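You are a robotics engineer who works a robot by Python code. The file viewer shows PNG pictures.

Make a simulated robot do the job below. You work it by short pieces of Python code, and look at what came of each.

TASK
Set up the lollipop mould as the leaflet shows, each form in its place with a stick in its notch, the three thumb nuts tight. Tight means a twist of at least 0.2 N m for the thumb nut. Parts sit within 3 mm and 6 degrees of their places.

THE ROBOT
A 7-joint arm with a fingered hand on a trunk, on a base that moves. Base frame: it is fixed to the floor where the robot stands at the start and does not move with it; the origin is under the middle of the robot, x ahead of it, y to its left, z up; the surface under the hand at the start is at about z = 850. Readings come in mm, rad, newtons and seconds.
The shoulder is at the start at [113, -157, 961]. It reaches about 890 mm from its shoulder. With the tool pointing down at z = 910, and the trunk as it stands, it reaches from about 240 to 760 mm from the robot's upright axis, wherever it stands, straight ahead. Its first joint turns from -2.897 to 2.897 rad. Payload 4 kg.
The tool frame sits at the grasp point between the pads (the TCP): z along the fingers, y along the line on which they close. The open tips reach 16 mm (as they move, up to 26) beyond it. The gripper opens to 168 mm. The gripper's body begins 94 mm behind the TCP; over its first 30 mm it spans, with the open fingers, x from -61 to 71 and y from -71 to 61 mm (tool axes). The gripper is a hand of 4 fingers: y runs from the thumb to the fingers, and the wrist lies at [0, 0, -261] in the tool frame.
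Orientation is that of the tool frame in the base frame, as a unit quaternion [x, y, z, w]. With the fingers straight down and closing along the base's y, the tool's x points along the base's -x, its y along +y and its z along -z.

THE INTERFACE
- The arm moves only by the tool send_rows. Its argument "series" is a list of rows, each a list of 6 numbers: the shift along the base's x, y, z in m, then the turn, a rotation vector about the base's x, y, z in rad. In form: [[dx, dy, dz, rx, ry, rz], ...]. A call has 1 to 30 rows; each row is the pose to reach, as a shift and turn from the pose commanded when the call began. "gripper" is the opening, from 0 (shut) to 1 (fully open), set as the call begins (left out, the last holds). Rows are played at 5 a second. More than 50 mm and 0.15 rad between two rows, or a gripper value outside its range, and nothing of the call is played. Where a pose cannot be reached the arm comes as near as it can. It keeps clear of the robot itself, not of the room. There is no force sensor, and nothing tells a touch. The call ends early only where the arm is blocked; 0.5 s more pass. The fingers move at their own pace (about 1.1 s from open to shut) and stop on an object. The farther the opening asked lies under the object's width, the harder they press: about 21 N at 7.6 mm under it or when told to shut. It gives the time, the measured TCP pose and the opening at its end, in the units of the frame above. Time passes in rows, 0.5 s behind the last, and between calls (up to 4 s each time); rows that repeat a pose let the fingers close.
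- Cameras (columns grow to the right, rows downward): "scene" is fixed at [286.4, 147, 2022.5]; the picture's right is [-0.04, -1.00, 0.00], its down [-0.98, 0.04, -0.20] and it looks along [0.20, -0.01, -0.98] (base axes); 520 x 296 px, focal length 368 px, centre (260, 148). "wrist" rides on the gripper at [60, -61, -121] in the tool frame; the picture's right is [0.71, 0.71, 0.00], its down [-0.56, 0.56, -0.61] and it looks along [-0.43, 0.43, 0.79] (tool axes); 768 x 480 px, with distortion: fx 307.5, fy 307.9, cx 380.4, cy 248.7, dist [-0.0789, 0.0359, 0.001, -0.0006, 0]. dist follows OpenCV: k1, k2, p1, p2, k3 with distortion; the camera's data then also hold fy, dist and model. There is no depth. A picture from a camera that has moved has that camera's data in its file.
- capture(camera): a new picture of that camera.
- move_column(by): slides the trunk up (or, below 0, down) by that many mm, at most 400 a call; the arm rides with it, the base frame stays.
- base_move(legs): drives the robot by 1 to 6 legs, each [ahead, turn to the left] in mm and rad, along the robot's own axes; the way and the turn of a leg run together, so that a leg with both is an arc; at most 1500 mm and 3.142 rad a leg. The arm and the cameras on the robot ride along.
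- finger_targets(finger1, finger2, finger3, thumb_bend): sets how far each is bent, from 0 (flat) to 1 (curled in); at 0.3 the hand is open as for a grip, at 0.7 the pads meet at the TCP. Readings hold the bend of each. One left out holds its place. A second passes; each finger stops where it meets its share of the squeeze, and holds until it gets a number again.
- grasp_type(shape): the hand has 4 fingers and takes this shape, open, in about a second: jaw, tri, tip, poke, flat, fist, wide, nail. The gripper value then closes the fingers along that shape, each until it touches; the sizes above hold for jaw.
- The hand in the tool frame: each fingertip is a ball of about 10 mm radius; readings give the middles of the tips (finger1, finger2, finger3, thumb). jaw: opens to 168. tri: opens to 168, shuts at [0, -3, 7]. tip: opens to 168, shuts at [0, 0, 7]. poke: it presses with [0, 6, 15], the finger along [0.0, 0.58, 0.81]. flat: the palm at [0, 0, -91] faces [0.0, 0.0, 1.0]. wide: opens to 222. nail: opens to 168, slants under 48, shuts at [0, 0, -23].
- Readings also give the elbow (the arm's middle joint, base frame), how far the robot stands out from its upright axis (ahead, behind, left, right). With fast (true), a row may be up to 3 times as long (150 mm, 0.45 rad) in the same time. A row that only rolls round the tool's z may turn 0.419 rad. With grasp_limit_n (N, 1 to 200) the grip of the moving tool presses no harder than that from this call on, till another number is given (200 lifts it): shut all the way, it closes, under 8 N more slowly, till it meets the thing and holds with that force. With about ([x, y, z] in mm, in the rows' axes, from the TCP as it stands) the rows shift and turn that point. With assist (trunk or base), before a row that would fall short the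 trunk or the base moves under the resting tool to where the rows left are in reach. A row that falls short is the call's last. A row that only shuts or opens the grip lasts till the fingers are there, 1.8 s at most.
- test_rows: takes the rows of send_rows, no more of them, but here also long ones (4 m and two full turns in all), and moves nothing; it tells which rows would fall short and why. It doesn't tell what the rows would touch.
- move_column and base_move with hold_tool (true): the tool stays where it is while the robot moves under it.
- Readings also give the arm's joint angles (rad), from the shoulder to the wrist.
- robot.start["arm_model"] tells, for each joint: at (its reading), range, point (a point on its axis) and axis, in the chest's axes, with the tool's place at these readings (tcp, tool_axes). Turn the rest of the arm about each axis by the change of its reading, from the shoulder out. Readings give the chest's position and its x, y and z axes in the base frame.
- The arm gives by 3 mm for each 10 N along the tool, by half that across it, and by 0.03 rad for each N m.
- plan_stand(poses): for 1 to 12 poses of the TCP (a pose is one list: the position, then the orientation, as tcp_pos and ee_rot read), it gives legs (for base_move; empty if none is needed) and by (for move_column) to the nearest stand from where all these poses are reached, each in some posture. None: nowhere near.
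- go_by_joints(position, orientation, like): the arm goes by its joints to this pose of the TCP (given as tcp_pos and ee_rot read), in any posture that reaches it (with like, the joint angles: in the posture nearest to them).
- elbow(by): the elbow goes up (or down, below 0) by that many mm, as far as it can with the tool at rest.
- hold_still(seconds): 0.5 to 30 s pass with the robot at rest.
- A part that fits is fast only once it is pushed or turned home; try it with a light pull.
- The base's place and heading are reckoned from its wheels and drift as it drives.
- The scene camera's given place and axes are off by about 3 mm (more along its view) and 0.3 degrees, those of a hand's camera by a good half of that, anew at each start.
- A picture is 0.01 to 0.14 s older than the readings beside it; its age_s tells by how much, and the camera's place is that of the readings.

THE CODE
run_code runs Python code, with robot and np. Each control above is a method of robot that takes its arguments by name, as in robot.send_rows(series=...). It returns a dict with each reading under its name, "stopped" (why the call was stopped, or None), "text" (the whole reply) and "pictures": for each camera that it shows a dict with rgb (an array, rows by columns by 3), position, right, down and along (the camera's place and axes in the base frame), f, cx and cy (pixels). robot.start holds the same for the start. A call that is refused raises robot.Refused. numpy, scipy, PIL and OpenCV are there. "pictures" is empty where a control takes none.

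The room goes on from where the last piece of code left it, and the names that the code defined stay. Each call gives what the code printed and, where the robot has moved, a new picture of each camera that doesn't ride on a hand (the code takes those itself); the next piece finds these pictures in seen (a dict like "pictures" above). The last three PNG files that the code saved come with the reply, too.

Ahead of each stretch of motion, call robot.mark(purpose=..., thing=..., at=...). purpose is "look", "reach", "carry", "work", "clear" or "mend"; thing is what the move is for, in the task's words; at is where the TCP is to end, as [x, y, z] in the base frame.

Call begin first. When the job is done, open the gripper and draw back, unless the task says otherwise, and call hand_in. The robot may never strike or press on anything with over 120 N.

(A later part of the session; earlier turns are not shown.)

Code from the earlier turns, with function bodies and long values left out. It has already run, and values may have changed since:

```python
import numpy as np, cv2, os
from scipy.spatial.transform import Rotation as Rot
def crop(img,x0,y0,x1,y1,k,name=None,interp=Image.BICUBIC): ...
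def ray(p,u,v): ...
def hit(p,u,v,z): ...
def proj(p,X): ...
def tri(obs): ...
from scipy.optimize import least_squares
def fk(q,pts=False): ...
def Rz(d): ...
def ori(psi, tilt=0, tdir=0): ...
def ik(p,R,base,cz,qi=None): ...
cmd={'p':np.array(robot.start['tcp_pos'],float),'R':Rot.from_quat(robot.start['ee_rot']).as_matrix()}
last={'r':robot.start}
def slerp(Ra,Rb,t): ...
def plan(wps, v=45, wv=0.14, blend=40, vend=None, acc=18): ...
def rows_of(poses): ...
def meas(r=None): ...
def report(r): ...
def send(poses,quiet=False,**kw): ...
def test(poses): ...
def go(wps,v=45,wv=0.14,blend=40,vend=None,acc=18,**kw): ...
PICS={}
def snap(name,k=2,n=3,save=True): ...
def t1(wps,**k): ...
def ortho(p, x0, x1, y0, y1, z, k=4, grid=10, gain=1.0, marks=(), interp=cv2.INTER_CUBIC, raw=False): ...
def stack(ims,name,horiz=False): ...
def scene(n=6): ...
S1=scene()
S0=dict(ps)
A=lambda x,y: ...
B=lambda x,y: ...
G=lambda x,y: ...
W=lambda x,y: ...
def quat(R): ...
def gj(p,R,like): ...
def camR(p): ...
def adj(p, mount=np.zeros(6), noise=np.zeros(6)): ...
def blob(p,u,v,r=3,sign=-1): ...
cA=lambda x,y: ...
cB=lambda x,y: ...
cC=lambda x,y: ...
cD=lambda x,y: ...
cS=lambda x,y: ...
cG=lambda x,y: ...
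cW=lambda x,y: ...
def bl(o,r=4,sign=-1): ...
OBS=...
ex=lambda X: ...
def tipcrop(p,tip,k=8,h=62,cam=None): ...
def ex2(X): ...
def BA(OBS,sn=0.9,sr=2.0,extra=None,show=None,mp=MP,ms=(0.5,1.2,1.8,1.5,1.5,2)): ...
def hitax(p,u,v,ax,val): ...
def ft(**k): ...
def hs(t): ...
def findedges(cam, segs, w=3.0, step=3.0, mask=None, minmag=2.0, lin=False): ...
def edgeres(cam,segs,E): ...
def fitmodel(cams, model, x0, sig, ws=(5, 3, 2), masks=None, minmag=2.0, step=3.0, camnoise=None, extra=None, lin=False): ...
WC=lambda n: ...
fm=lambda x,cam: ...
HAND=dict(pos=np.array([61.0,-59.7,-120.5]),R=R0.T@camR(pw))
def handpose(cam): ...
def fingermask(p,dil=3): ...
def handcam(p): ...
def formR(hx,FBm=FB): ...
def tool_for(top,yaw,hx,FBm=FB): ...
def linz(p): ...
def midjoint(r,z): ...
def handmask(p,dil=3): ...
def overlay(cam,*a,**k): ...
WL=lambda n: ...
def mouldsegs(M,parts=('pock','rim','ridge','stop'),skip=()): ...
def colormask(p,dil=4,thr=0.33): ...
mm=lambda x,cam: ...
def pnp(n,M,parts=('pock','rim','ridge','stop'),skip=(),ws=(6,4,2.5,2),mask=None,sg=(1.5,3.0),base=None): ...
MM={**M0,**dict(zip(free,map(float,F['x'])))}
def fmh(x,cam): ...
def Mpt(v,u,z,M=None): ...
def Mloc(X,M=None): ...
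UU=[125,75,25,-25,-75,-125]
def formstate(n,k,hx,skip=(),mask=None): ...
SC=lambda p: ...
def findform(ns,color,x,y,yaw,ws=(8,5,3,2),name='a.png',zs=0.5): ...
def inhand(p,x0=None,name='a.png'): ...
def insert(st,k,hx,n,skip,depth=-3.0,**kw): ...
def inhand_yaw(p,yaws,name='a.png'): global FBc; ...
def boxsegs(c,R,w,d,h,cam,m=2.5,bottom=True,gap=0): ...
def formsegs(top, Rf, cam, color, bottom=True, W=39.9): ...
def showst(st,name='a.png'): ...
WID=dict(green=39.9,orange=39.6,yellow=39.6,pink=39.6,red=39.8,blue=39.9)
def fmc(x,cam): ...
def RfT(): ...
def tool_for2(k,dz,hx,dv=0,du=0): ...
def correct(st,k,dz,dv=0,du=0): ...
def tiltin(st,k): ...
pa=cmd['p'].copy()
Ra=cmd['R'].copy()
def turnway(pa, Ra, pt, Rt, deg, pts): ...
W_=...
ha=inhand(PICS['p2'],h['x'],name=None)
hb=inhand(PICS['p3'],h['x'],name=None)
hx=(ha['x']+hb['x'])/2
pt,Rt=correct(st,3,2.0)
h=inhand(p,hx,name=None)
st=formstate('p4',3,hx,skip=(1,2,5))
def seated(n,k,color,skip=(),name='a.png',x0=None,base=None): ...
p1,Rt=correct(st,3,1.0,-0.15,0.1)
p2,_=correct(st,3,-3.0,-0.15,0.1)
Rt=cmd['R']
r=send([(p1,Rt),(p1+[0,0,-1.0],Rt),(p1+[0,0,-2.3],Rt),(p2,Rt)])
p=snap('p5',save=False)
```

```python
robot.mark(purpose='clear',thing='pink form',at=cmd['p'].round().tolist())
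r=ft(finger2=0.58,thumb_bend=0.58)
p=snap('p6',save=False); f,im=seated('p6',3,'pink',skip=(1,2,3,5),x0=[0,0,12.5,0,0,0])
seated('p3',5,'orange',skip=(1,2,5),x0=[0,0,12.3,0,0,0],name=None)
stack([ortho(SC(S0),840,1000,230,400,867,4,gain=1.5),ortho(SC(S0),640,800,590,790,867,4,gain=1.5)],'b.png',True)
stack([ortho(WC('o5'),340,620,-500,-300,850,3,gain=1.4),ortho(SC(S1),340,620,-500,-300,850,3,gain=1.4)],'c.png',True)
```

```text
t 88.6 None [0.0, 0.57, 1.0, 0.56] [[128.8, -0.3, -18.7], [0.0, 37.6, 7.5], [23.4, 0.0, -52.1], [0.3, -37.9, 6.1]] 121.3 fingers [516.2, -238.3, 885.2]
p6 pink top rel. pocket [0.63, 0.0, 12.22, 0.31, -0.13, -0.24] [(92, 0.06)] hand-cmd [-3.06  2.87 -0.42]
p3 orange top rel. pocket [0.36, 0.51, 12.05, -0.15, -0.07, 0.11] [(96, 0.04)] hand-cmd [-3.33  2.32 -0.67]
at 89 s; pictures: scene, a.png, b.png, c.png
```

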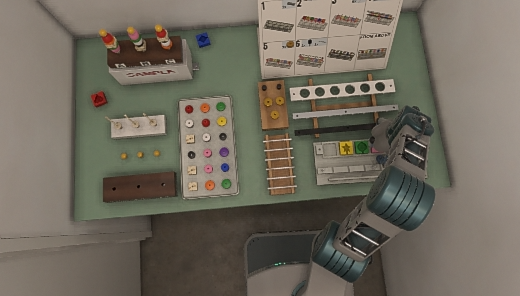

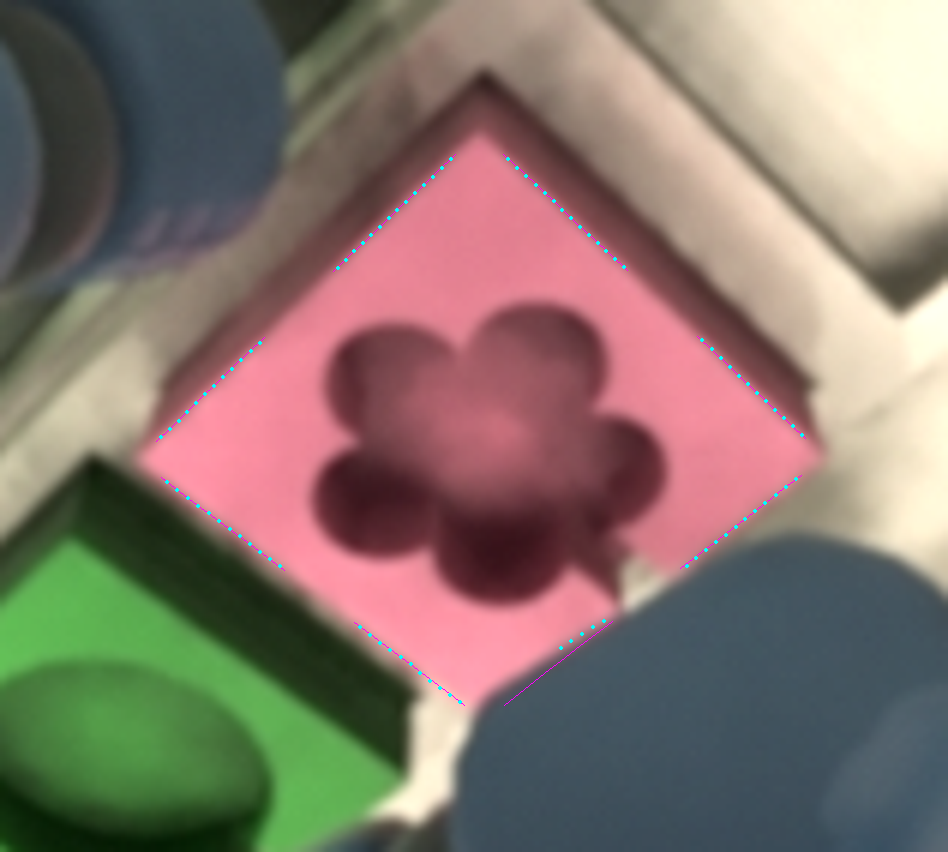

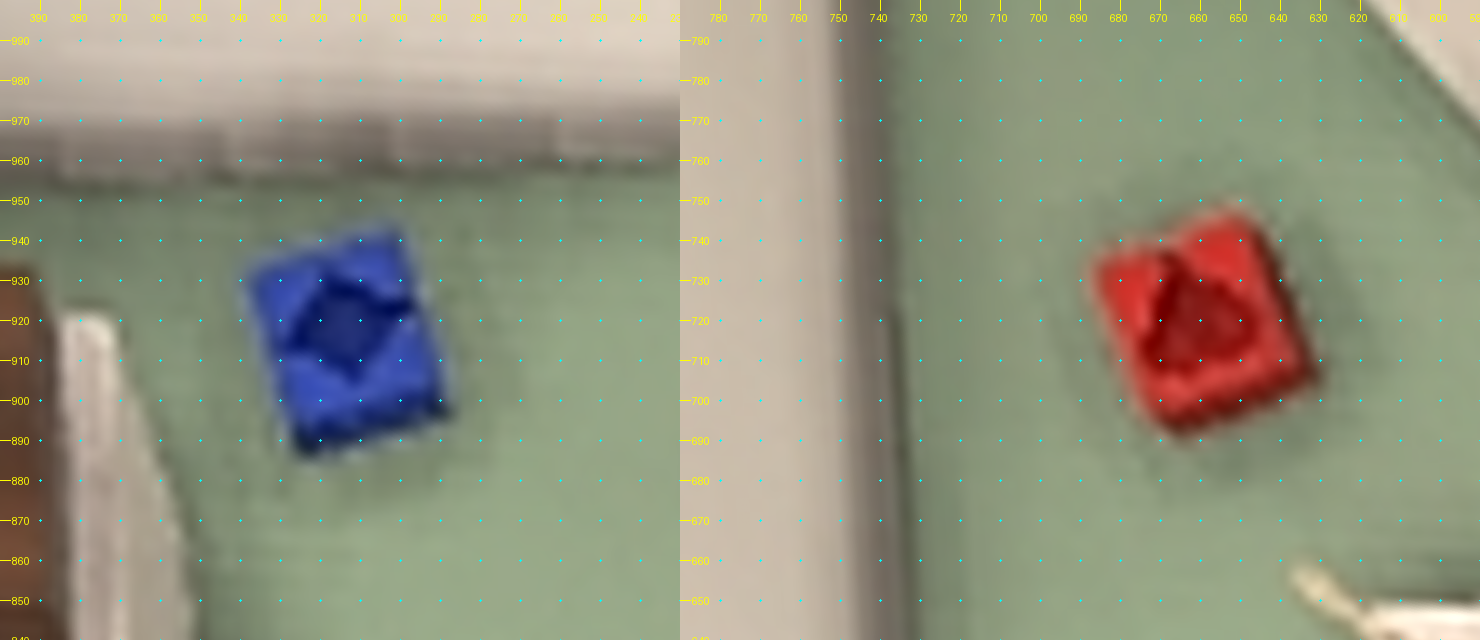

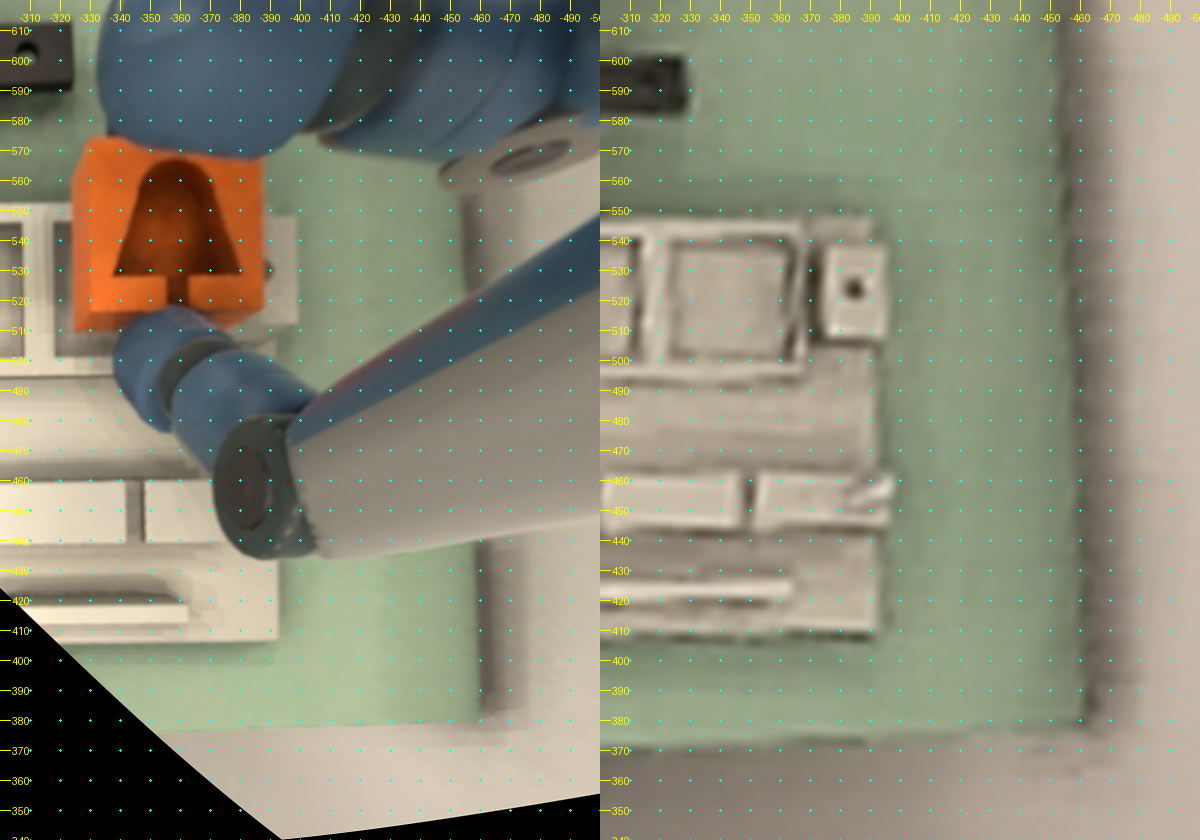

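```python
SK={'w0':(),'m1':(),'m2':(),'m3':(2,),'m7':(2,),'o5':(2,),'o6':(2,),'o9':(2,5),'y5':(2,5),'y6':(2,5),'y8':(1,2,5),'p3':(1,2,5),'p4':(1,2,5),'p6':(1,2,3,5)}
PN={n:pnp(n,MM,skip=s,sg=(4,6))['cams'][0] for n,s in SK.items()}
PICS['w0']['cmd']=(PICS['w0']['tcp'],PICS['w0']['R'])
def cal(x,use):
    out=[]
    for n,c in PN.items():
        Rm=Rot.from_rotvec(x[9:12]/1000).as_matrix(); o=Mpt(0,0,867)
        Rc=Rm@camR(c); pc=o+Rm@(c['position']-o)+x[6:9]
        Rt=Rc@(Rot.from_rotvec(x[3:6]/1000).as_matrix()@HAND['R']).T; tp=pc-Rt@(HAND['pos']+x[:3])
        p_,R_=(PICS[n]['tcp'],PICS[n]['R']) if use=='read' else PICS[n]['cmd']
        out.append(np.r_[tp-p_,1000*Rot.from_matrix(Rt@R_.T).as_rotvec()])
    return np.array(out)
for use in ('cmd','read'):
    s=least_squares(lambda x:np.r_[(cal(x,use)/[.7,.7,.7,3,3,3]).ravel(),x[2]/0.3,x[9:11]/1.0],np.zeros(12)); print(use,s.x.round(2),cal(s.x,use).std(0).round(2))
xc=s.x; print(dict(zip(PN,cal(xc,'read').round(1).tolist())))
print('given camera in tool (mean)',np.mean([PICS[n]['R'].T@(PICS[n]['position']-PICS[n]['tcp']) for n in PN],0).round(2))
for n in PN: print(n,(camR(PN[n]).T@(PN[n]['position']+xc[6:9]-PICS[n]['position'])).round(1),(1000*Rot.from_matrix(camR(PICS[n]).T@camR(PN[n])).as_rotvec()).round(1),end=' | ')
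f7=lambda x,y,z:hit(SC(S0),70+x/7-.5,15+y/7-.5,z).round(0)
print(); print('box bottom',f7(365,490,850),f7(858,445,850))
for z in (960,977,990): print(z,'top',f7(272,395,z),f7(820,350,z),f7(808,172,z))
for z in (1000,1010,1020): print(z,'brown',f7(262,345,z),f7(790,300,z),f7(775,150,z))
print('bracket',f7(860,330,855),f7(905,330,855),f7(905,385,855))
```

```text
cmd [-2.15  1.68 -0.02 -0.82  2.43 -2.78  1.11 -1.08  0.08  0.16  0.73 -0.35] [0.32 0.39 0.3  3.22 2.05 2.09]
read [-2.48  1.53  0.   -1.77  2.05 -4.34  1.49 -1.75  0.07 -0.36 -0.45  2.28] [0.45 0.33 0.59 1.87 1.4  1.24]
{'w0': [-0.1, -0.4, 0.3, -0.3, -0.3, 1.2], 'm1': [0.1, 0.4, 0.4, 0.8, -0.2, 1.5], 'm2': [-0.2, 0.5, 0.5, 0.6, -2.1, 0.4], 'm3': [-0.1, 0.3, 0.4, 3.3, -1.5, 1.7], 'm7': [-0.0, -0.1, 0.1, 1.8, 2.1, -0.1], 'o5': [-1.2, -0.5, -0.6, 0.1, 1.4, -0.8], 'o6': [0.3, 0.0, 0.6, -0.4, 0.6, -0.7], 'o9': [0.8, -0.2, -0.1, -1.0, 2.4, -1.5], 'y5': [-0.1, 0.1, 1.0, -1.1, 0.2, 1.4], 'y6': [-0.1, -0.2, -0.5, 0.5, -1.9, 1.1], 'y8': [0.6, -0.3, 0.0, -5.1, 2.3, 0.4], 'p3': [0.1, 0.5, -0.2, 1.9, 0.2, -1.1], 'p4': [0.1, 0.1, -1.3, -0.8, 0.3, -2.3], 'p6': [-0.3, -0.3, -0.7, -1.1, 0.5, -1.2]}
given camera in tool (mean) [  61.39  -60.06 -121.11]
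w0 [-1.4  0.7  1.6] [ 0.3  4.3 -0.8] | m1 [-0.9  3.8  3.1] [ 1.9  3.3 -0.6] | m2 [-1.8  2.3  3.2] [ 2.   5.3 -0.3] | m3 [-1.8  2.7  3.3] [ 2.   4.2 -2.1] | m7 [-1.6  3.5  3.7] [ 3.5  2.9 -1. ] | o5 [-1.   2.   3.1] [ 2.5  3.2 -0.4] | o6 [-1.4  3.7  2.9] [ 1.9  1.7 -3.1] | o9 [-1.   2.6  2.3] [ 4.   0.9 -1.7] | y5 [-1.5  3.8  2.8] [ 2.3  2.8 -0.3] | y6 [-0.8  2.7  2.4] [ 1.5  3.9 -1.1] | y8 [0.5 2.9 2.9] [ 0.8 -0.7 -4.2] | p3 [2.4 0.2 1.9] [ 0.2  0.1 -1.4] | p4 [1.7 1.5 1.6] [ 2.5  1.1 -2. ] | p6 [1.1 0.5 1.7] [3.3 0.4 0.5] | 
box bottom [772. 591. 850.] [783. 353. 850.]
960 top [773. 591. 960.] [782. 350. 960.] [868. 355. 960.]
977 top [765. 584. 977.] [774. 347. 977.] [859. 352. 977.]
990 top [759. 578. 990.] [768. 344. 990.] [852. 349. 990.]
1000 brown [ 777.  579. 1000.] [ 787.  355. 1000.] [ 857.  361. 1000.]
1010 brown [ 773.  575. 1010.] [ 782.  353. 1010.] [ 852.  359. 1010.]
1020 brown [ 768.  571. 1020.] [ 777.  351. 1020.] [ 846.  357. 1020.]
bracket [841. 351. 855.] [840. 329. 855.] [811. 329. 855.]
at 89 s; pictures: none, as the robot has not moved
```

```python
HAND0=dict(HAND)
HAND=dict(pos=np.array([58.75,-58.05,-120.5]),R=Rot.from_rotvec(np.array([-1.3,2.2,-3.5])/1000).as_matrix()@HAND0['R'])
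MM['x']+=1.15; MM['y']-=1.15; MM['zrim']+=0.08; MM['zridge']+=0.08; MM['zstop']+=0.08
def WC(n):
    p=PICS[n]; q=dict(p); pc,Rc_=p['cmd']; pr,Rr=p['tcp'],p['R']
    if np.linalg.norm(pc-pr)>2.5: pp,RR=pr,Rr
    else: pp,RR=0.65*pc+0.35*pr,slerp(Rc_,Rr,0.65)
    W=RR@HAND['R']; q.update(position=pp+RR@HAND['pos'],right=W[:,0],down=W[:,1],along=W[:,2]); return q
WL=lambda n:linz(WC(n))
print([ (n,pnp(n,MM,skip=SK[n])['cn'].round(1).tolist()) for n in ('w0','m1','y5','p3')])
fb=findform(['g2','g4','g10'],'blue',917,314,106.5,ws=(6,4,3,2))
robot.mark(purpose='clear',thing='pink form',at=[420,-130,990])
pa=cmd['p'].copy(); Ra=cmd['R'].copy(); pb=np.array([420,-130,995.]); Rb=ori(-170)
W_=[(pa+[0,0,50],Ra)]+turnway(pa,Ra,pb,Rb,99,[(0.4,pa*0.55+pb*0.45+[0,0,45]),(1,pb)])
r=go(W_,blend=25)
robot.mark(purpose='reach',thing='blue form',at=[555,110,995])
r=robot.base_move(legs=[[0,1.25],[186,0],[108,-1.23]]); last['r']=r; print(r['text'])
```

```text
[('w0', [[-0.1, 0.2, 0.4, 0.6, 0.0, -0.2]]), ('m1', [[-0.3, 0.2, 0.1, 0.7, -0.5, -0.1]]), ('y5', [[-0.2, 0.7, 0.2, -0.5, 0.6, -0.6]]), ('p3', [[-0.2, -0.0, -0.4, 0.6, -0.1, -0.9]])]
blue [916.8  311.42 867.8  105.35] [2.14 1.18 0.5  2.58] [(12, 0.06), (0, 0), (4, 0.08)]
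t 92.3 stop None tcp [ 420.8 -129.6  994.5] err [ 0.8  0.4 -0.5] [-3.6 -4.3 -2.3] gap 121.1 q [ 0.42 -0.13 -0.34  2.39  0.    1.09  1.11] chest [0.4, 0.3, 1096.5]
time: 99.8
tcp_pos: [558.3, 118.6, 994.0]
ee_rot: [0.995, 0.1, 0.001, 0.001]
finger_gap: 121.1
shape: fingers
bend: [0.0, 0.57, 1.0, 0.56]
fingertips: [[128.8, -0.3, -18.7], [0.0, 37.6, 7.5], [23.4, 0.0, -52.1], [-0.5, -37.7, 6.2]]
joint angles: [0.436, -0.157, -0.342, 2.391, 0.002, 1.087, 1.121]
elbow: [293.9, 185.5, 1352.8]
trunk travel left (down, up): [-580.0, 10.0]
robot x, y, heading: [131.8, 236.6, 0.026]
stands out: [562.0, 261.0, 267.0, 267.0]
chest position: [133.5, 236.0, 1095.4]
chest axes: [[0.9995, 0.0302, -0.0004], [-0.0302, 0.9995, 0.0001], [0.0004, -0.0001, 1.0]]
at 100 s; pictures: scene, a.png
```

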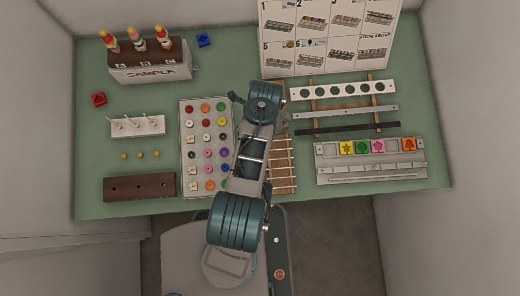

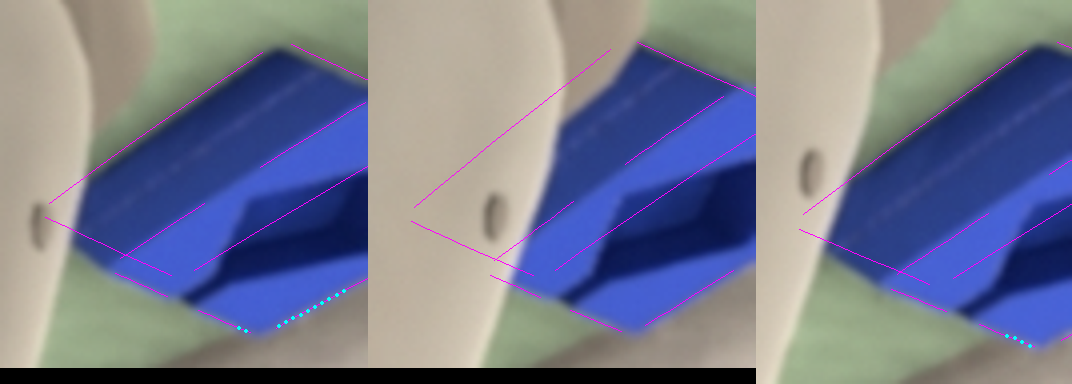

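```python
cmd['p']=np.array([557.2,118.4,995.]); cmd['R']=Rz(1.73)@ori(-170)
print(robot.test_rows(series=[[0,0,0,0,0,0]])['text']); print((cmd['p']+np.array(r['fingertips'])@cmd['R'].T).round(1)); report(r)
p=snap('b1'); print(p['position'],WC('b1')['position'])
overlay(WC('b1'),mouldsegs(MM),box=(0,0,768,400),k=2,gain=1.2).save('b1.png')
```

```text
every row is in reach
fingertips at the last pose, as now bent (base frame): [[684.0, 145.0, 1013.0], [565.0, 83.0, 987.0], [580.0, 124.0, 1046.0], [550.0, 155.0, 988.0]]
[[ 683.2  144.9 1013.7]
 [ 564.8   81.6  987.5]
 [ 580.1  123.2 1047.1]
 [ 549.   155.2  988.8]]
t 99.8 stop None tcp [558.3 118.6 994. ] err [ 1.1  0.2 -1. ] [-1.8 -2.2 -4.4] gap 121.1 q [ 0.44 -0.16 -0.34  2.39  0.    1.09  1.12] chest [133.5, 236.0, 1095.4]
[ 604.8  192.  1115.1] [ 603.33120067  187.26075554 1115.13540192]
at 100 s; pictures: scene, b1.png
```

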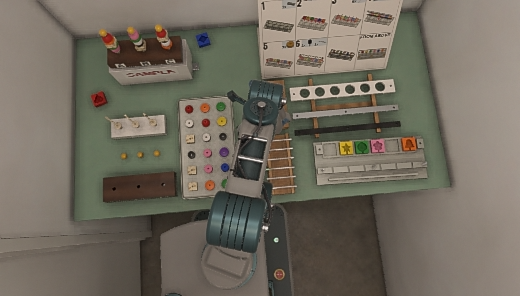

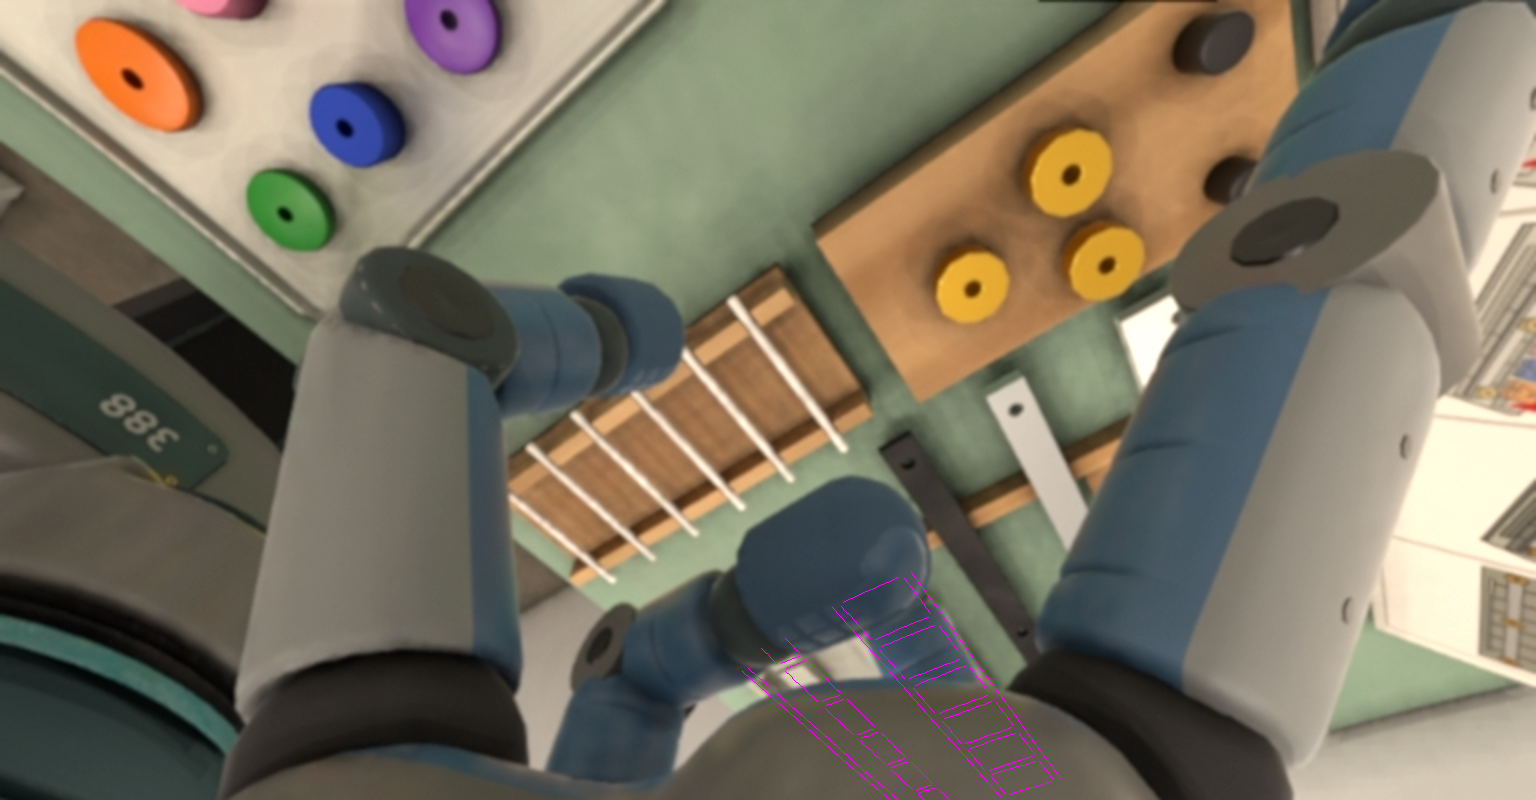

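```python
cmd['p']=np.array([557.6,118.9,994.3]); cmd['R']=Rz(1.55)@ori(-170); PICS['b1']['cmd']=(cmd['p'].copy(),cmd['R'].copy())
def O(n,u,v,r=5,sign=-1): return (n,*blob(PICS[n],u/2-.5,v/2-.5,r,sign))
def T3(obs,show=True):
    X,e=tri([(SC(PICS[o[0]]) if o[0][0]=='S' else WC(o[0]),o[1],o[2]) for o in obs]); return X,np.abs(e).max()
LM={'nut1':[o[:3] for o in OBS['nut1']],'nut2':[o[:3] for o in OBS['nut2']]+[O('g4',577,536,6),O('g3',542,624,6)],'nut3':[o[:3] for o in OBS['nut3']]+[O('g5',538,600,6),O('g11',546,731,5)],
'barL':[o[:3] for o in OBS['barL']]+[O('p3',54,611,6)],'barM':[o[:3] for o in OBS['barM']]+[O('p3',182,302,8),O('y5',1037,510,6)],'blackL':[o[:3] for o in OBS['blackL']]+[O('g8',140,640,7),O('p3',226,667,5)],'plateL':[o[:3] for o in OBS['plateL']]}
MAP={}
for k,v in LM.items():
    MAP[k],e=T3([o for o in v if o[0][0]!='S'] if len(v)>3 else v); print(k,MAP[k],e)
ob={'nut1':O('b1',972,289,6),'nut2':O('b1',1071,175,7),'nut3':O('b1',1106,265,6),'barL':O('b1',1016,409,5),'blackL':('b1',908/2-.5,463/2-.5)}
ZZ={'nut1':889.5,'nut2':889.5,'nut3':889.5}
c=WC('b1'); A_=np.array([MAP[k][:2] for k in ob]); B_=np.array([hit(c,o[1],o[2],MAP[k][2])[:2] for k,o in ob.items()]); print((B_-A_).round(1))
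```

```text
nut1 [631.5  84.4 891.1] 0.8
nut2 [675.  102.7 890.5] 0.7
nut3 [677.6  64.5 889.7] 0.8
barL [629.8  11.  870.7] 1.4
barM [ 636.6 -147.3  871. ] 0.8
blackL [574.8   8.  868.1] 1.3
plateL [704.6  15.2 870.4] 0.2
[[-3.7 -3.4]
 [-3.8 -3.2]
 [-3.9 -2.6]
 [-4.1 -3.3]
 [-4.  -1.8]]
at 100 s; pictures: none, as the robot has not moved
```

```python
DR=np.array([-3.9,-3.1,0]); MM_old=dict(MM); MM['x']+=DR[0]; MM['y']+=DR[1]
Rb=ori(1.5,9,1.5); ph=np.array([897,270,935.])
pa=cmd['p'].copy(); Ra=cmd['R'].copy()
robot.mark(purpose='reach',thing='blue form',at=[913,309,870])
W_=turnway(pa,Ra,ph,Rb,170,[(0.3,[585,175,985]),(0.62,[635,220,975]),(0.9,[730,245,960]),(1,[830,252,945]),(1,ph)])
r=go(W_,blend=40,wv=0.146,v=46,vend=8)
p=snap('b2')
```

```text
t 105.4 stop None tcp [896.8 270.  934.1] err [-0.2  0.  -0.9] [5.6 5.  4.4] gap 121.1 q [ 0.24 -0.34  0.85  1.02  0.02  1.12 -1.49] chest [133.4, 236.3, 1095.4]
at 105 s; pictures: scene, b2.png
```

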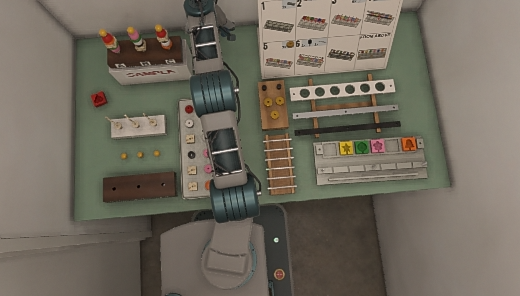

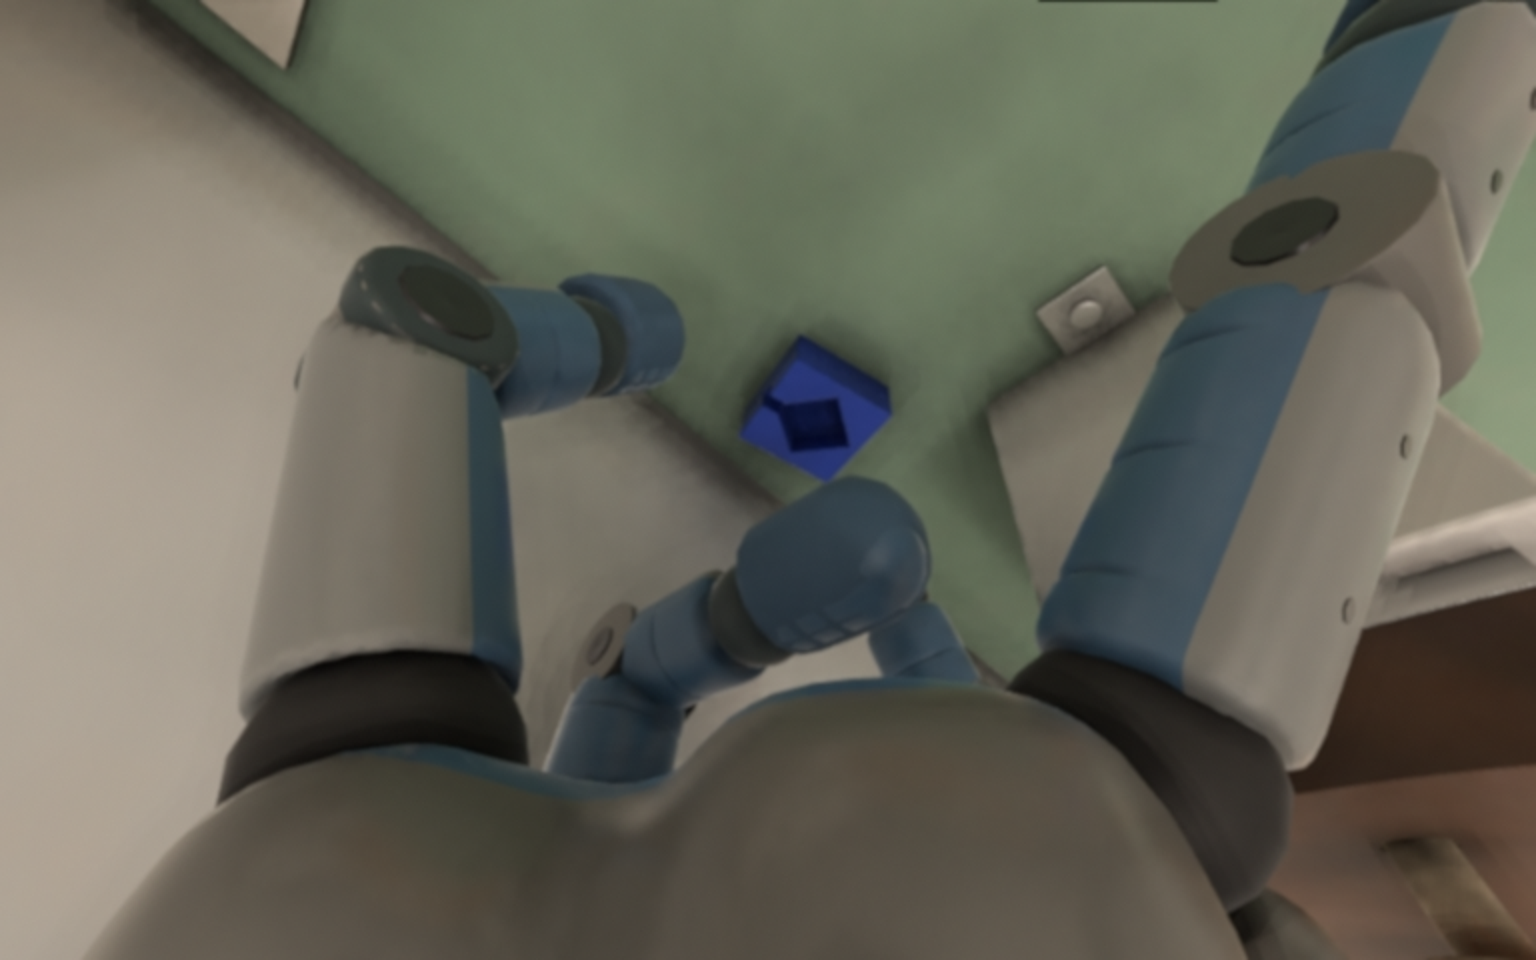

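```python
def handmask2(p,dil=0):
    q=dict(p); q['rgb']=np.zeros_like(p['rgb']); q.pop('srgb',None); return handmask(q,dil)
c=WC('b2'); H=lambda u,v,z:hit(c,u/2-.5,v/2-.5,z).round(1)
print('blue',[H(u,v,867.3) for u,v in [(741,434),(799,360),(892,412),(826,483)]])
print('table edge',H(300,105,850),H(480,265,850),H(700,440,850),H(790,512,850),'box corner',H(990,407,850),H(1175,292,850),'bracket',H(1037,312,853),H(1105,266,853))
for z in (950,962,975): print(z,'box top edge',H(1400,545,z),H(1530,497,z))
md=lambda v,cam:formsegs(v[:3],Rz(v[3]),cam,'blue')
x0=np.mean([H(u,v,867.3) for u,v in [(741,434),(799,360),(892,412),(826,483)]],0)
fb=fitmodel([WL('b2')],md,[*x0,106],[6,6,0.5,8],ws=(5,3,2),masks=[fingermask(PICS['b2'],3)],minmag=0.3,step=2); print(fb['x'].round(2),fb['rms'])
overlay(fb['cams'][0],md(fb['x'],c),E=fb['E'][0],k=6).save('a.png')
```

```text
blue [array([938.3, 293.3, 867.3]), array([901.3, 283.5, 867.3]), array([889.9, 319.7, 867.3]), array([929.2, 331.5, 867.3])]
table edge [965.3 126.6 850. ] [968.4 190.6 850. ] [965.2 293.  850. ] [963.7 347.1 850. ] box corner [866.9 351.2 850. ] [799.  347.9 850. ] bracket [835.5 325.2 853. ] [812.4 324.1 853. ]
950 box top edge [795.9 361.1 950. ] [777.8 357.6 950. ]
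962 box top edge [799.2 341.9 962. ] [783.4 338.8 962. ]
975 box top edge [802.8 321.  975. ] [789.5 318.4 975. ]
[915.25 307.5  867.26 106.03] [(69, 0.1)]
at 105 s; pictures: a.png
```

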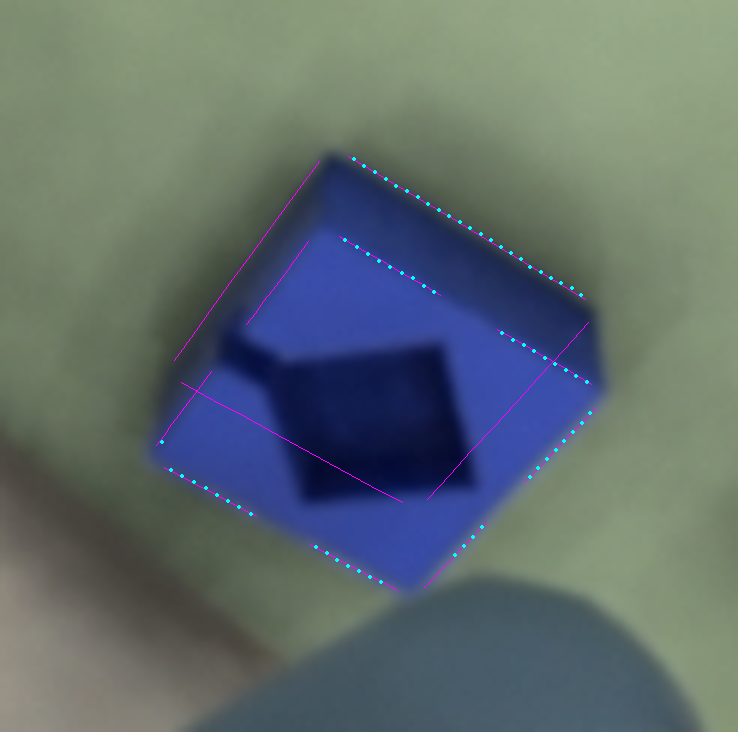

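```python
C=fb['x'][:3]-[0,0,4.2]; pg=C-6.8*Rb[:,2]; print(pg)
r=go([(pg+[-1,-4,35],Rb),(pg+[0,0,18],Rb),(pg,Rb)],v=16,acc=7,vend=3,blend=12)
COL='blue'; FBc=Rb.T@Rz(fb['x'][3])
def inhand(p,x0,name='a.png',ws=(4,3,2)):
    c=linz(handcam(p)); T=np.array(p['tips'])
    h=fitmodel([c],fmc,x0,[3,5,3,6,6,8],ws=ws,masks=[fingermask(p,4 if COL!='blue' else 2)],minmag=0.3,step=2)
    h['score']=np.sum(np.abs(edgeres(c,fmc(h['x'],c),h['E'][0]))<0.35)
    print('in hand',h['x'].round(2).tolist(),h['sd'].round(2),h['rms'],h['score'])
    if name: overlay(c,fmc(h['x'],c),E=h['E'][0],k=5,gain=1.5,pts=[T[1],T[3]]).save(name)
    return h
def fingermask(p,dil=3):
    a=p.get('srgb',p['rgb']).astype(float); m=((a[...,2]>a[...,0]*1.12)&(a[...,2]>a[...,1]*0.98)&(a[...,2]<a[...,1]*1.42)&(a[...,1]>a[...,0]*1.1)).astype(np.uint8)
    m=cv2.morphologyEx(m,cv2.MORPH_OPEN,np.ones((5,5),np.uint8))
    return cv2.dilate(m,cv2.getStructuringElement(cv2.MORPH_ELLIPSE,(2*dil+1,2*dil+1)))>0
p=snap('b3'); h=inhand(p,[0,0,2.7,0,0,0])
```

```text
[914.18608502 307.46725472 869.77252868]
t 107.6 stop None tcp [913.8 308.1 870.8] err [-0.4  0.6  1. ] [5.6 5.  4.4] gap 121.1 q [ 0.16 -0.31  1.03  0.92  0.04  1.04 -1.45] chest [133.2, 236.2, 1095.4]
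in hand [-1.64, 0.84, 4.18, 0.61, -0.46, 0.11] [0.09 0.09 0.22 0.24 0.18 0.16] [(130, 0.16)] 101
at 108 s; pictures: scene, b3.png, a.png
```

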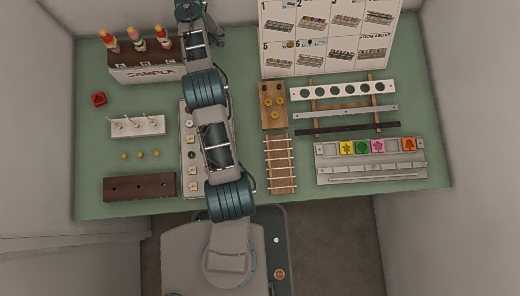

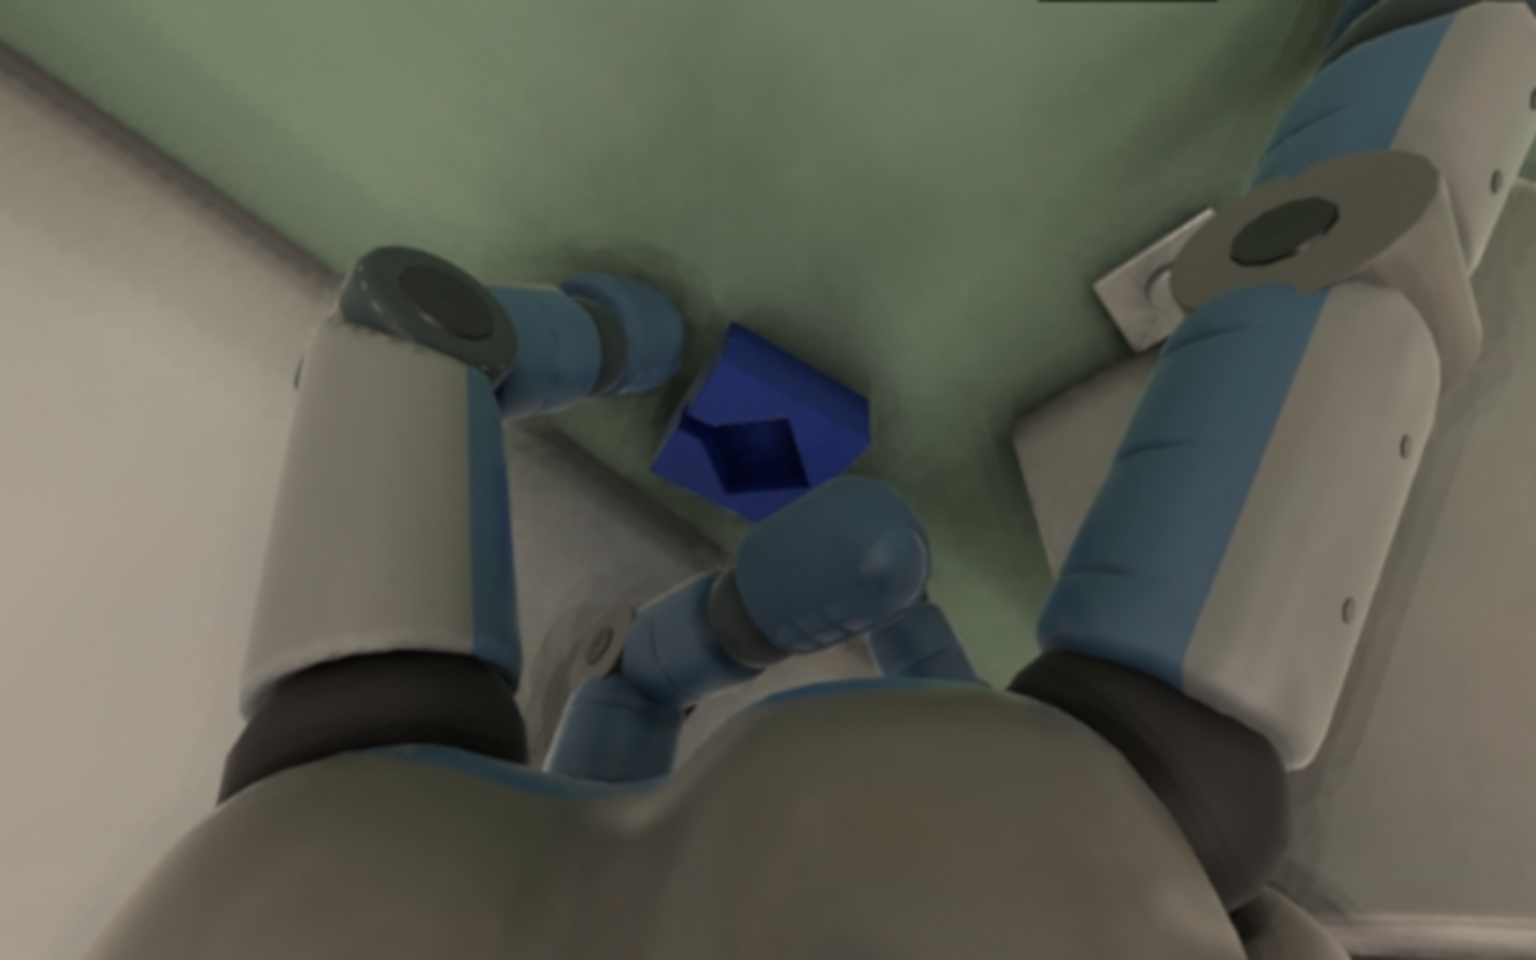

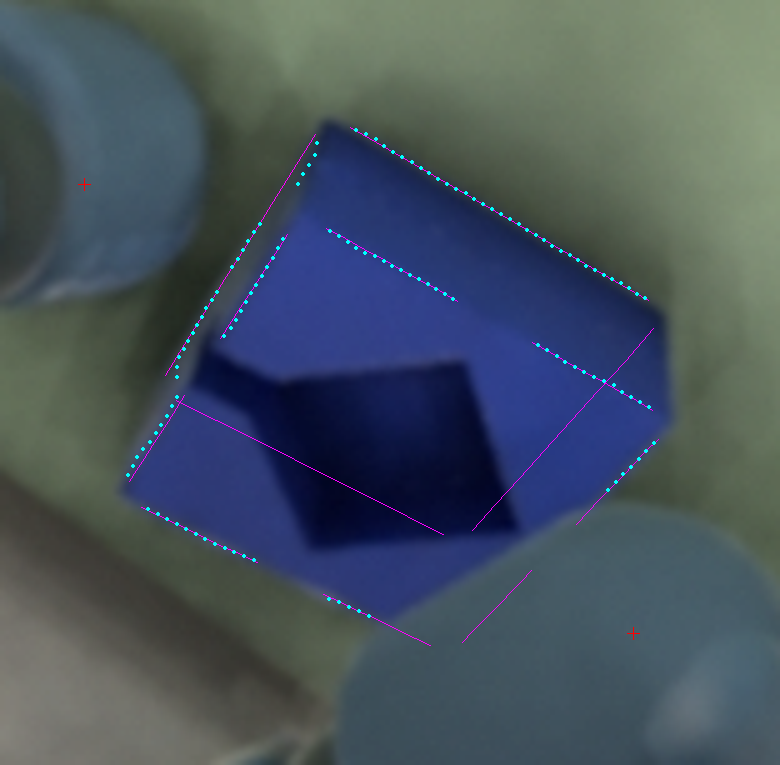

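```python
r=ft(finger2=0.64,thumb_bend=0.613)
robot.mark(purpose='carry',thing='blue form',at=[514,-288,905])
r=go([(cmd['p']+[-2,-3,22],Rb),(np.array([905,268,908.]),Rb)],v=16,acc=5,vend=10,blend=14); print(r['fingertips'])
p=snap('b4',save=False); h=inhand(p,[-1,0,3.3,1,0,0],ws=(6,4,3,2))
```

```text
t 108.8 None [0.0, 0.62, 1.0, 0.61] [[128.8, -0.3, -18.7], [-0.2, 24.2, 7.4], [23.4, 0.0, -52.1], [-0.2, -31.0, 7.4]] 120.0 fingers [913.9, 308.3, 870.9]
t 110.5 stop None tcp [904.1 267.6 907.5] err [-0.9 -0.4 -0.5] [5.6 5.  4.4] gap 119.4 q [ 0.22 -0.31  0.91  1.    0.02  1.07 -1.5 ] chest [133.2, 236.2, 1095.4]
[[128.8, -0.3, -18.7], [-1.0, 27.5, 7.1], [23.4, 0.0, -52.1], [-0.2, -28.2, 8.0]]
in hand [-1.15, -0.87, 2.86, 0.1, 0.25, 2.69] [0.09 0.13 0.23 1.04 0.29 0.48] [(103, 0.12)] 81
at 110 s; pictures: scene, a.png
```

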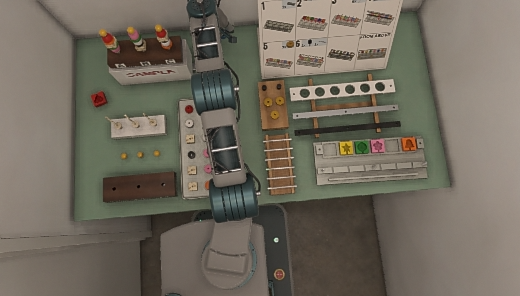

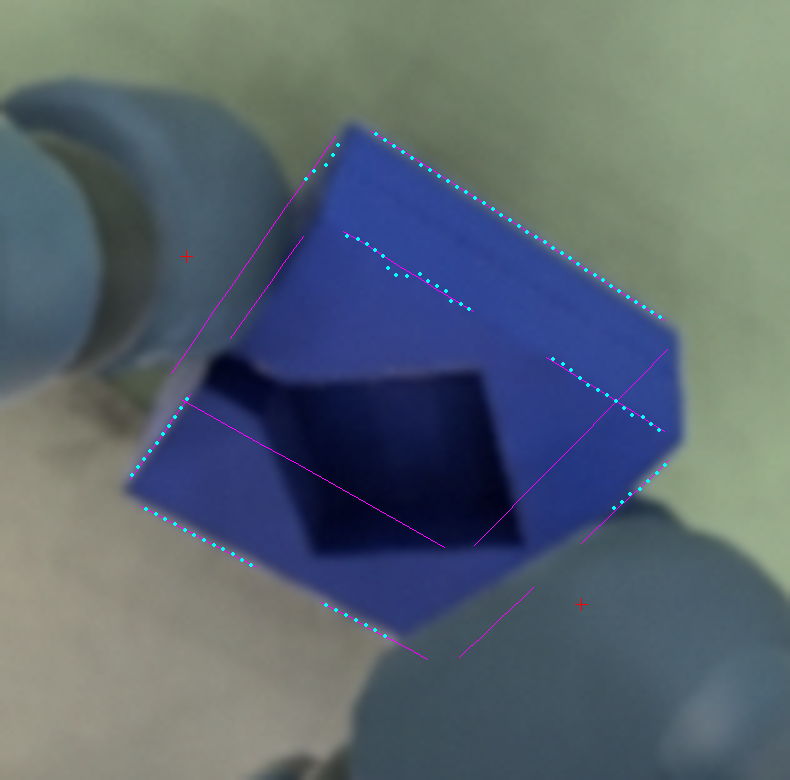

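```python
TIN=Rot.from_rotvec(np.radians([3.5,0,0])).as_matrix()
pt,Rt=tool_for2(4,24,h['x']); print(pt,(pt+Rt@[128.8,0,-18.7]).round(1))
pa=cmd['p'].copy(); Ra=cmd['R'].copy()
W_=turnway(pa,Ra,pt,Rt,-103,[(0,[860,250,935]),(0.15,[710,225,950]),(0.55,[600,0,950]),(0.97,pt+[5,35,35]),(1,pt)])
r=go(W_,blend=45,vend=8); print(r['fingertips'])
p=snap('b5'); h=inhand(p,h['x'])
q=pnp('b5',MM,skip=(1,2,3,5),ws=(9,6,4,2.5,2),sg=(4,6)); print(q['rms'],q['cn'].round(1))
overlay(q['cams'][0],mouldsegs(MM),box=(60,0,660,360),k=2,E=q['E'][0],gain=1.2).save('b5.png')
```

```text
[ 514.62444173 -288.77453095  911.26289642] [ 539.5 -161.1  916.8]
t 115.1 stop None tcp [ 513.5 -289.2  910.9] err [-1.1 -0.4 -0.4] [ 3.  -0.  -2.1] gap 119.4 q [ 1.1  -0.14  0.59  1.55  0.15  0.94 -0.86] chest [133.1, 235.9, 1095.7]
[[128.8, -0.3, -18.7], [-1.0, 27.5, 7.1], [23.4, 0.0, -52.1], [-0.2, -28.2, 8.0]]
in hand [-1.63, -0.15, 3.81, 0.57, -0.33, 3.8] [0.09 0.12 0.23 0.45 0.21 0.26] [(102, 0.1)] 79
[(86, 0.16)] [[ 1.7 -0.8 -0.6  3.4  5.4  1.1]]
at 115 s; pictures: scene, a.png, b5.png
```

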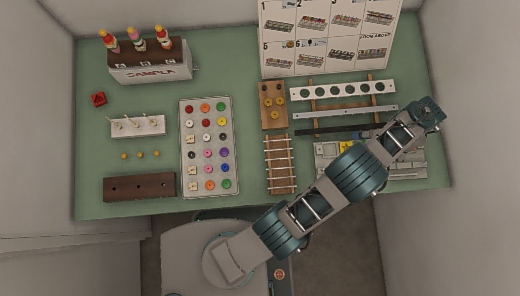

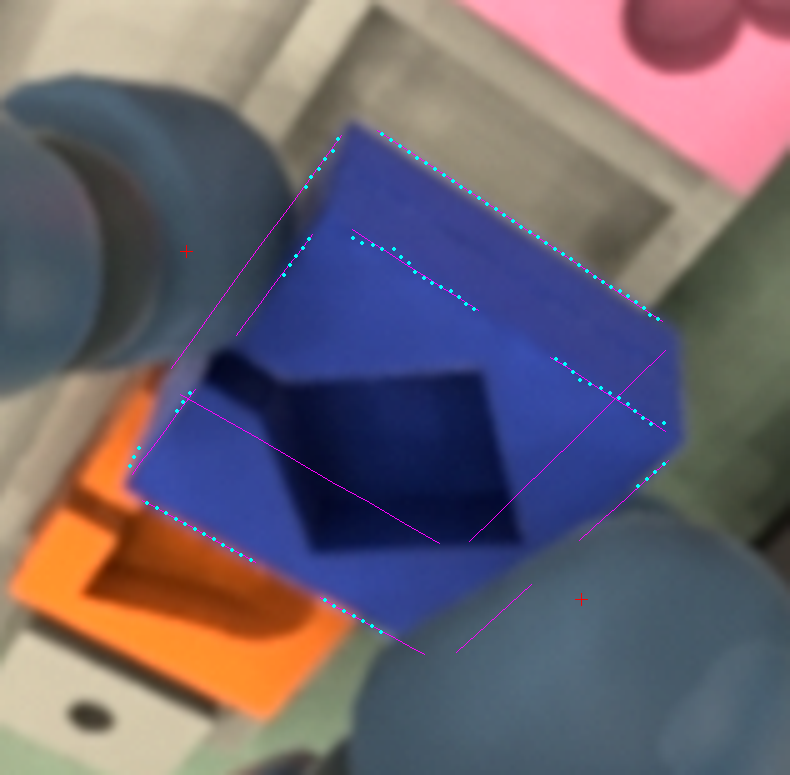

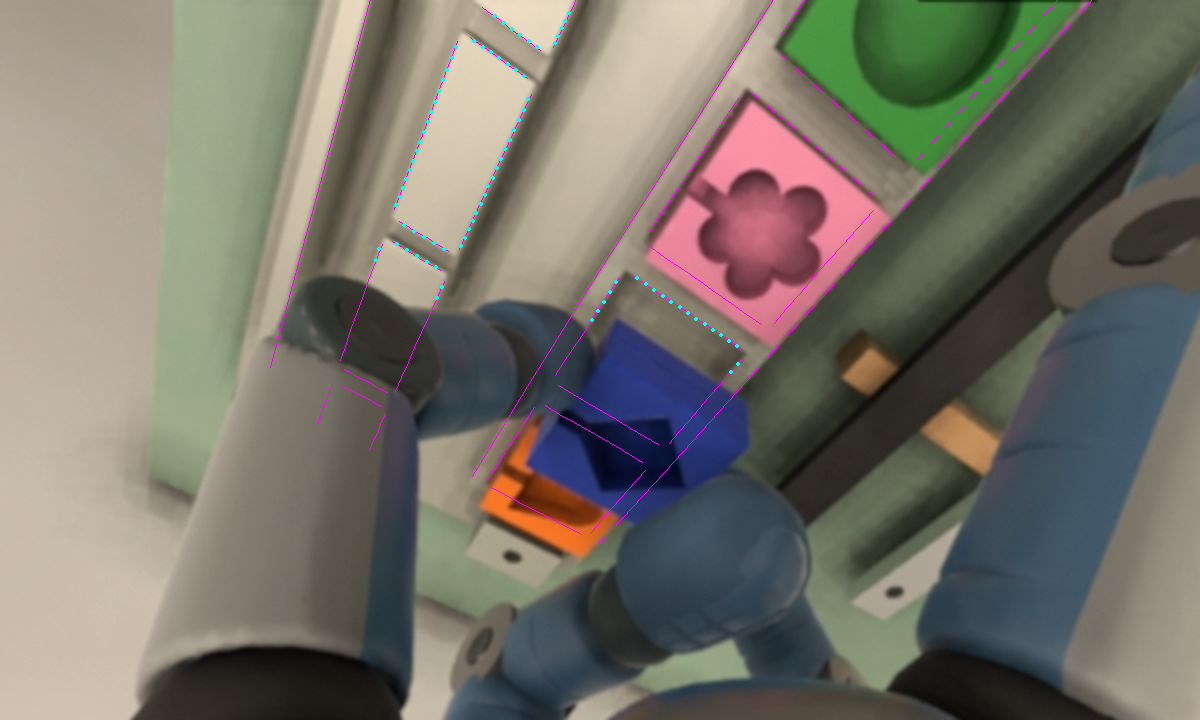

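```python
_ms=mouldsegs
def mouldsegs(M,parts=('pock','rim','ridge','stop'),skip=()):
    out=[]
    for s in _ms(M,parts,skip):
        n=int(np.ceil(np.linalg.norm(s[1]-s[0])/45))
        for i in range(n): out.append((s[0]+(s[1]-s[0])*i/n,s[0]+(s[1]-s[0])*(i+1)/n,*s[2:]))
    return out
def diamond(top,Rf,a,b):
    S=[]; V=[np.array([a,0,0.]),np.array([0,b,0.]),np.array([-a,0,0.]),np.array([0,-b,0.])]
    for i in range(4):
        A_,B_=V[i],V[(i+1)%4]; t0=0.25 if i==2 else 0.1; t1=0.75 if i==1 else 0.9
        S.append((top+Rf@(A_+t0*(B_-A_)),top+Rf@(A_+t1*(B_-A_)),[0,0,1.],Rf@(A_+B_)/np.linalg.norm(A_+B_)))
    return S
md=lambda v,cam:formsegs(v[:3],Rz(v[3]),cam,'blue')+diamond(v[:3],Rz(v[3]),v[4],v[5])
fd=fitmodel([WL('b2'),WL('b3')],md,[*fb['x'],14,14],[3,3,0.5,3,2,2],ws=(4,3,2),masks=[fingermask(PICS[n],3) for n in('b2','b3')],minmag=0.3,step=2,camnoise=(0.5,2)); print(fd['x'].round(2),fd['rms'])
DA=fd['x'][4:6]
def fmc(x,cam):
    S=formsegs(x[:3],formR(x,FBc),cam,COL,W=WID[COL])
    return S+diamond(x[:3],formR(x,FBc),*DA) if COL=='blue' else S
ha=inhand(PICS['b4'],h['x'],name=None); h=inhand(PICS['b5'],h['x'])
st=formstate('b5',4,h['x'],skip=(1,2,3,5))
```

```text
[915.96 308.17 866.81 106.01  16.33  15.21] [(142, 0.11), (190, 0.16)]
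in hand [-1.21, -0.69, 3.18, 1.05, -0.08, 3.14] [0.08 0.09 0.19 0.41 0.2  0.23] [(161, 0.15)] 136
in hand [-1.62, -0.32, 3.62, 1.14, -0.21, 4.03] [0.08 0.09 0.19 0.34 0.19 0.2 ] [(159, 0.11)] 130
b5 pnp [(190, 0.17)] [[ 0.8 -0.5 -0.9  0.6  0.6  3.6]] hand-cmd [ 0.62 -0.38 -1.08] [2.6 0.6 2.2] | bottom rel. pocket [ 0.74 -1.06 22.19] deg [ 3.38  0.98 -1.33]
at 115 s; pictures: a.png
```

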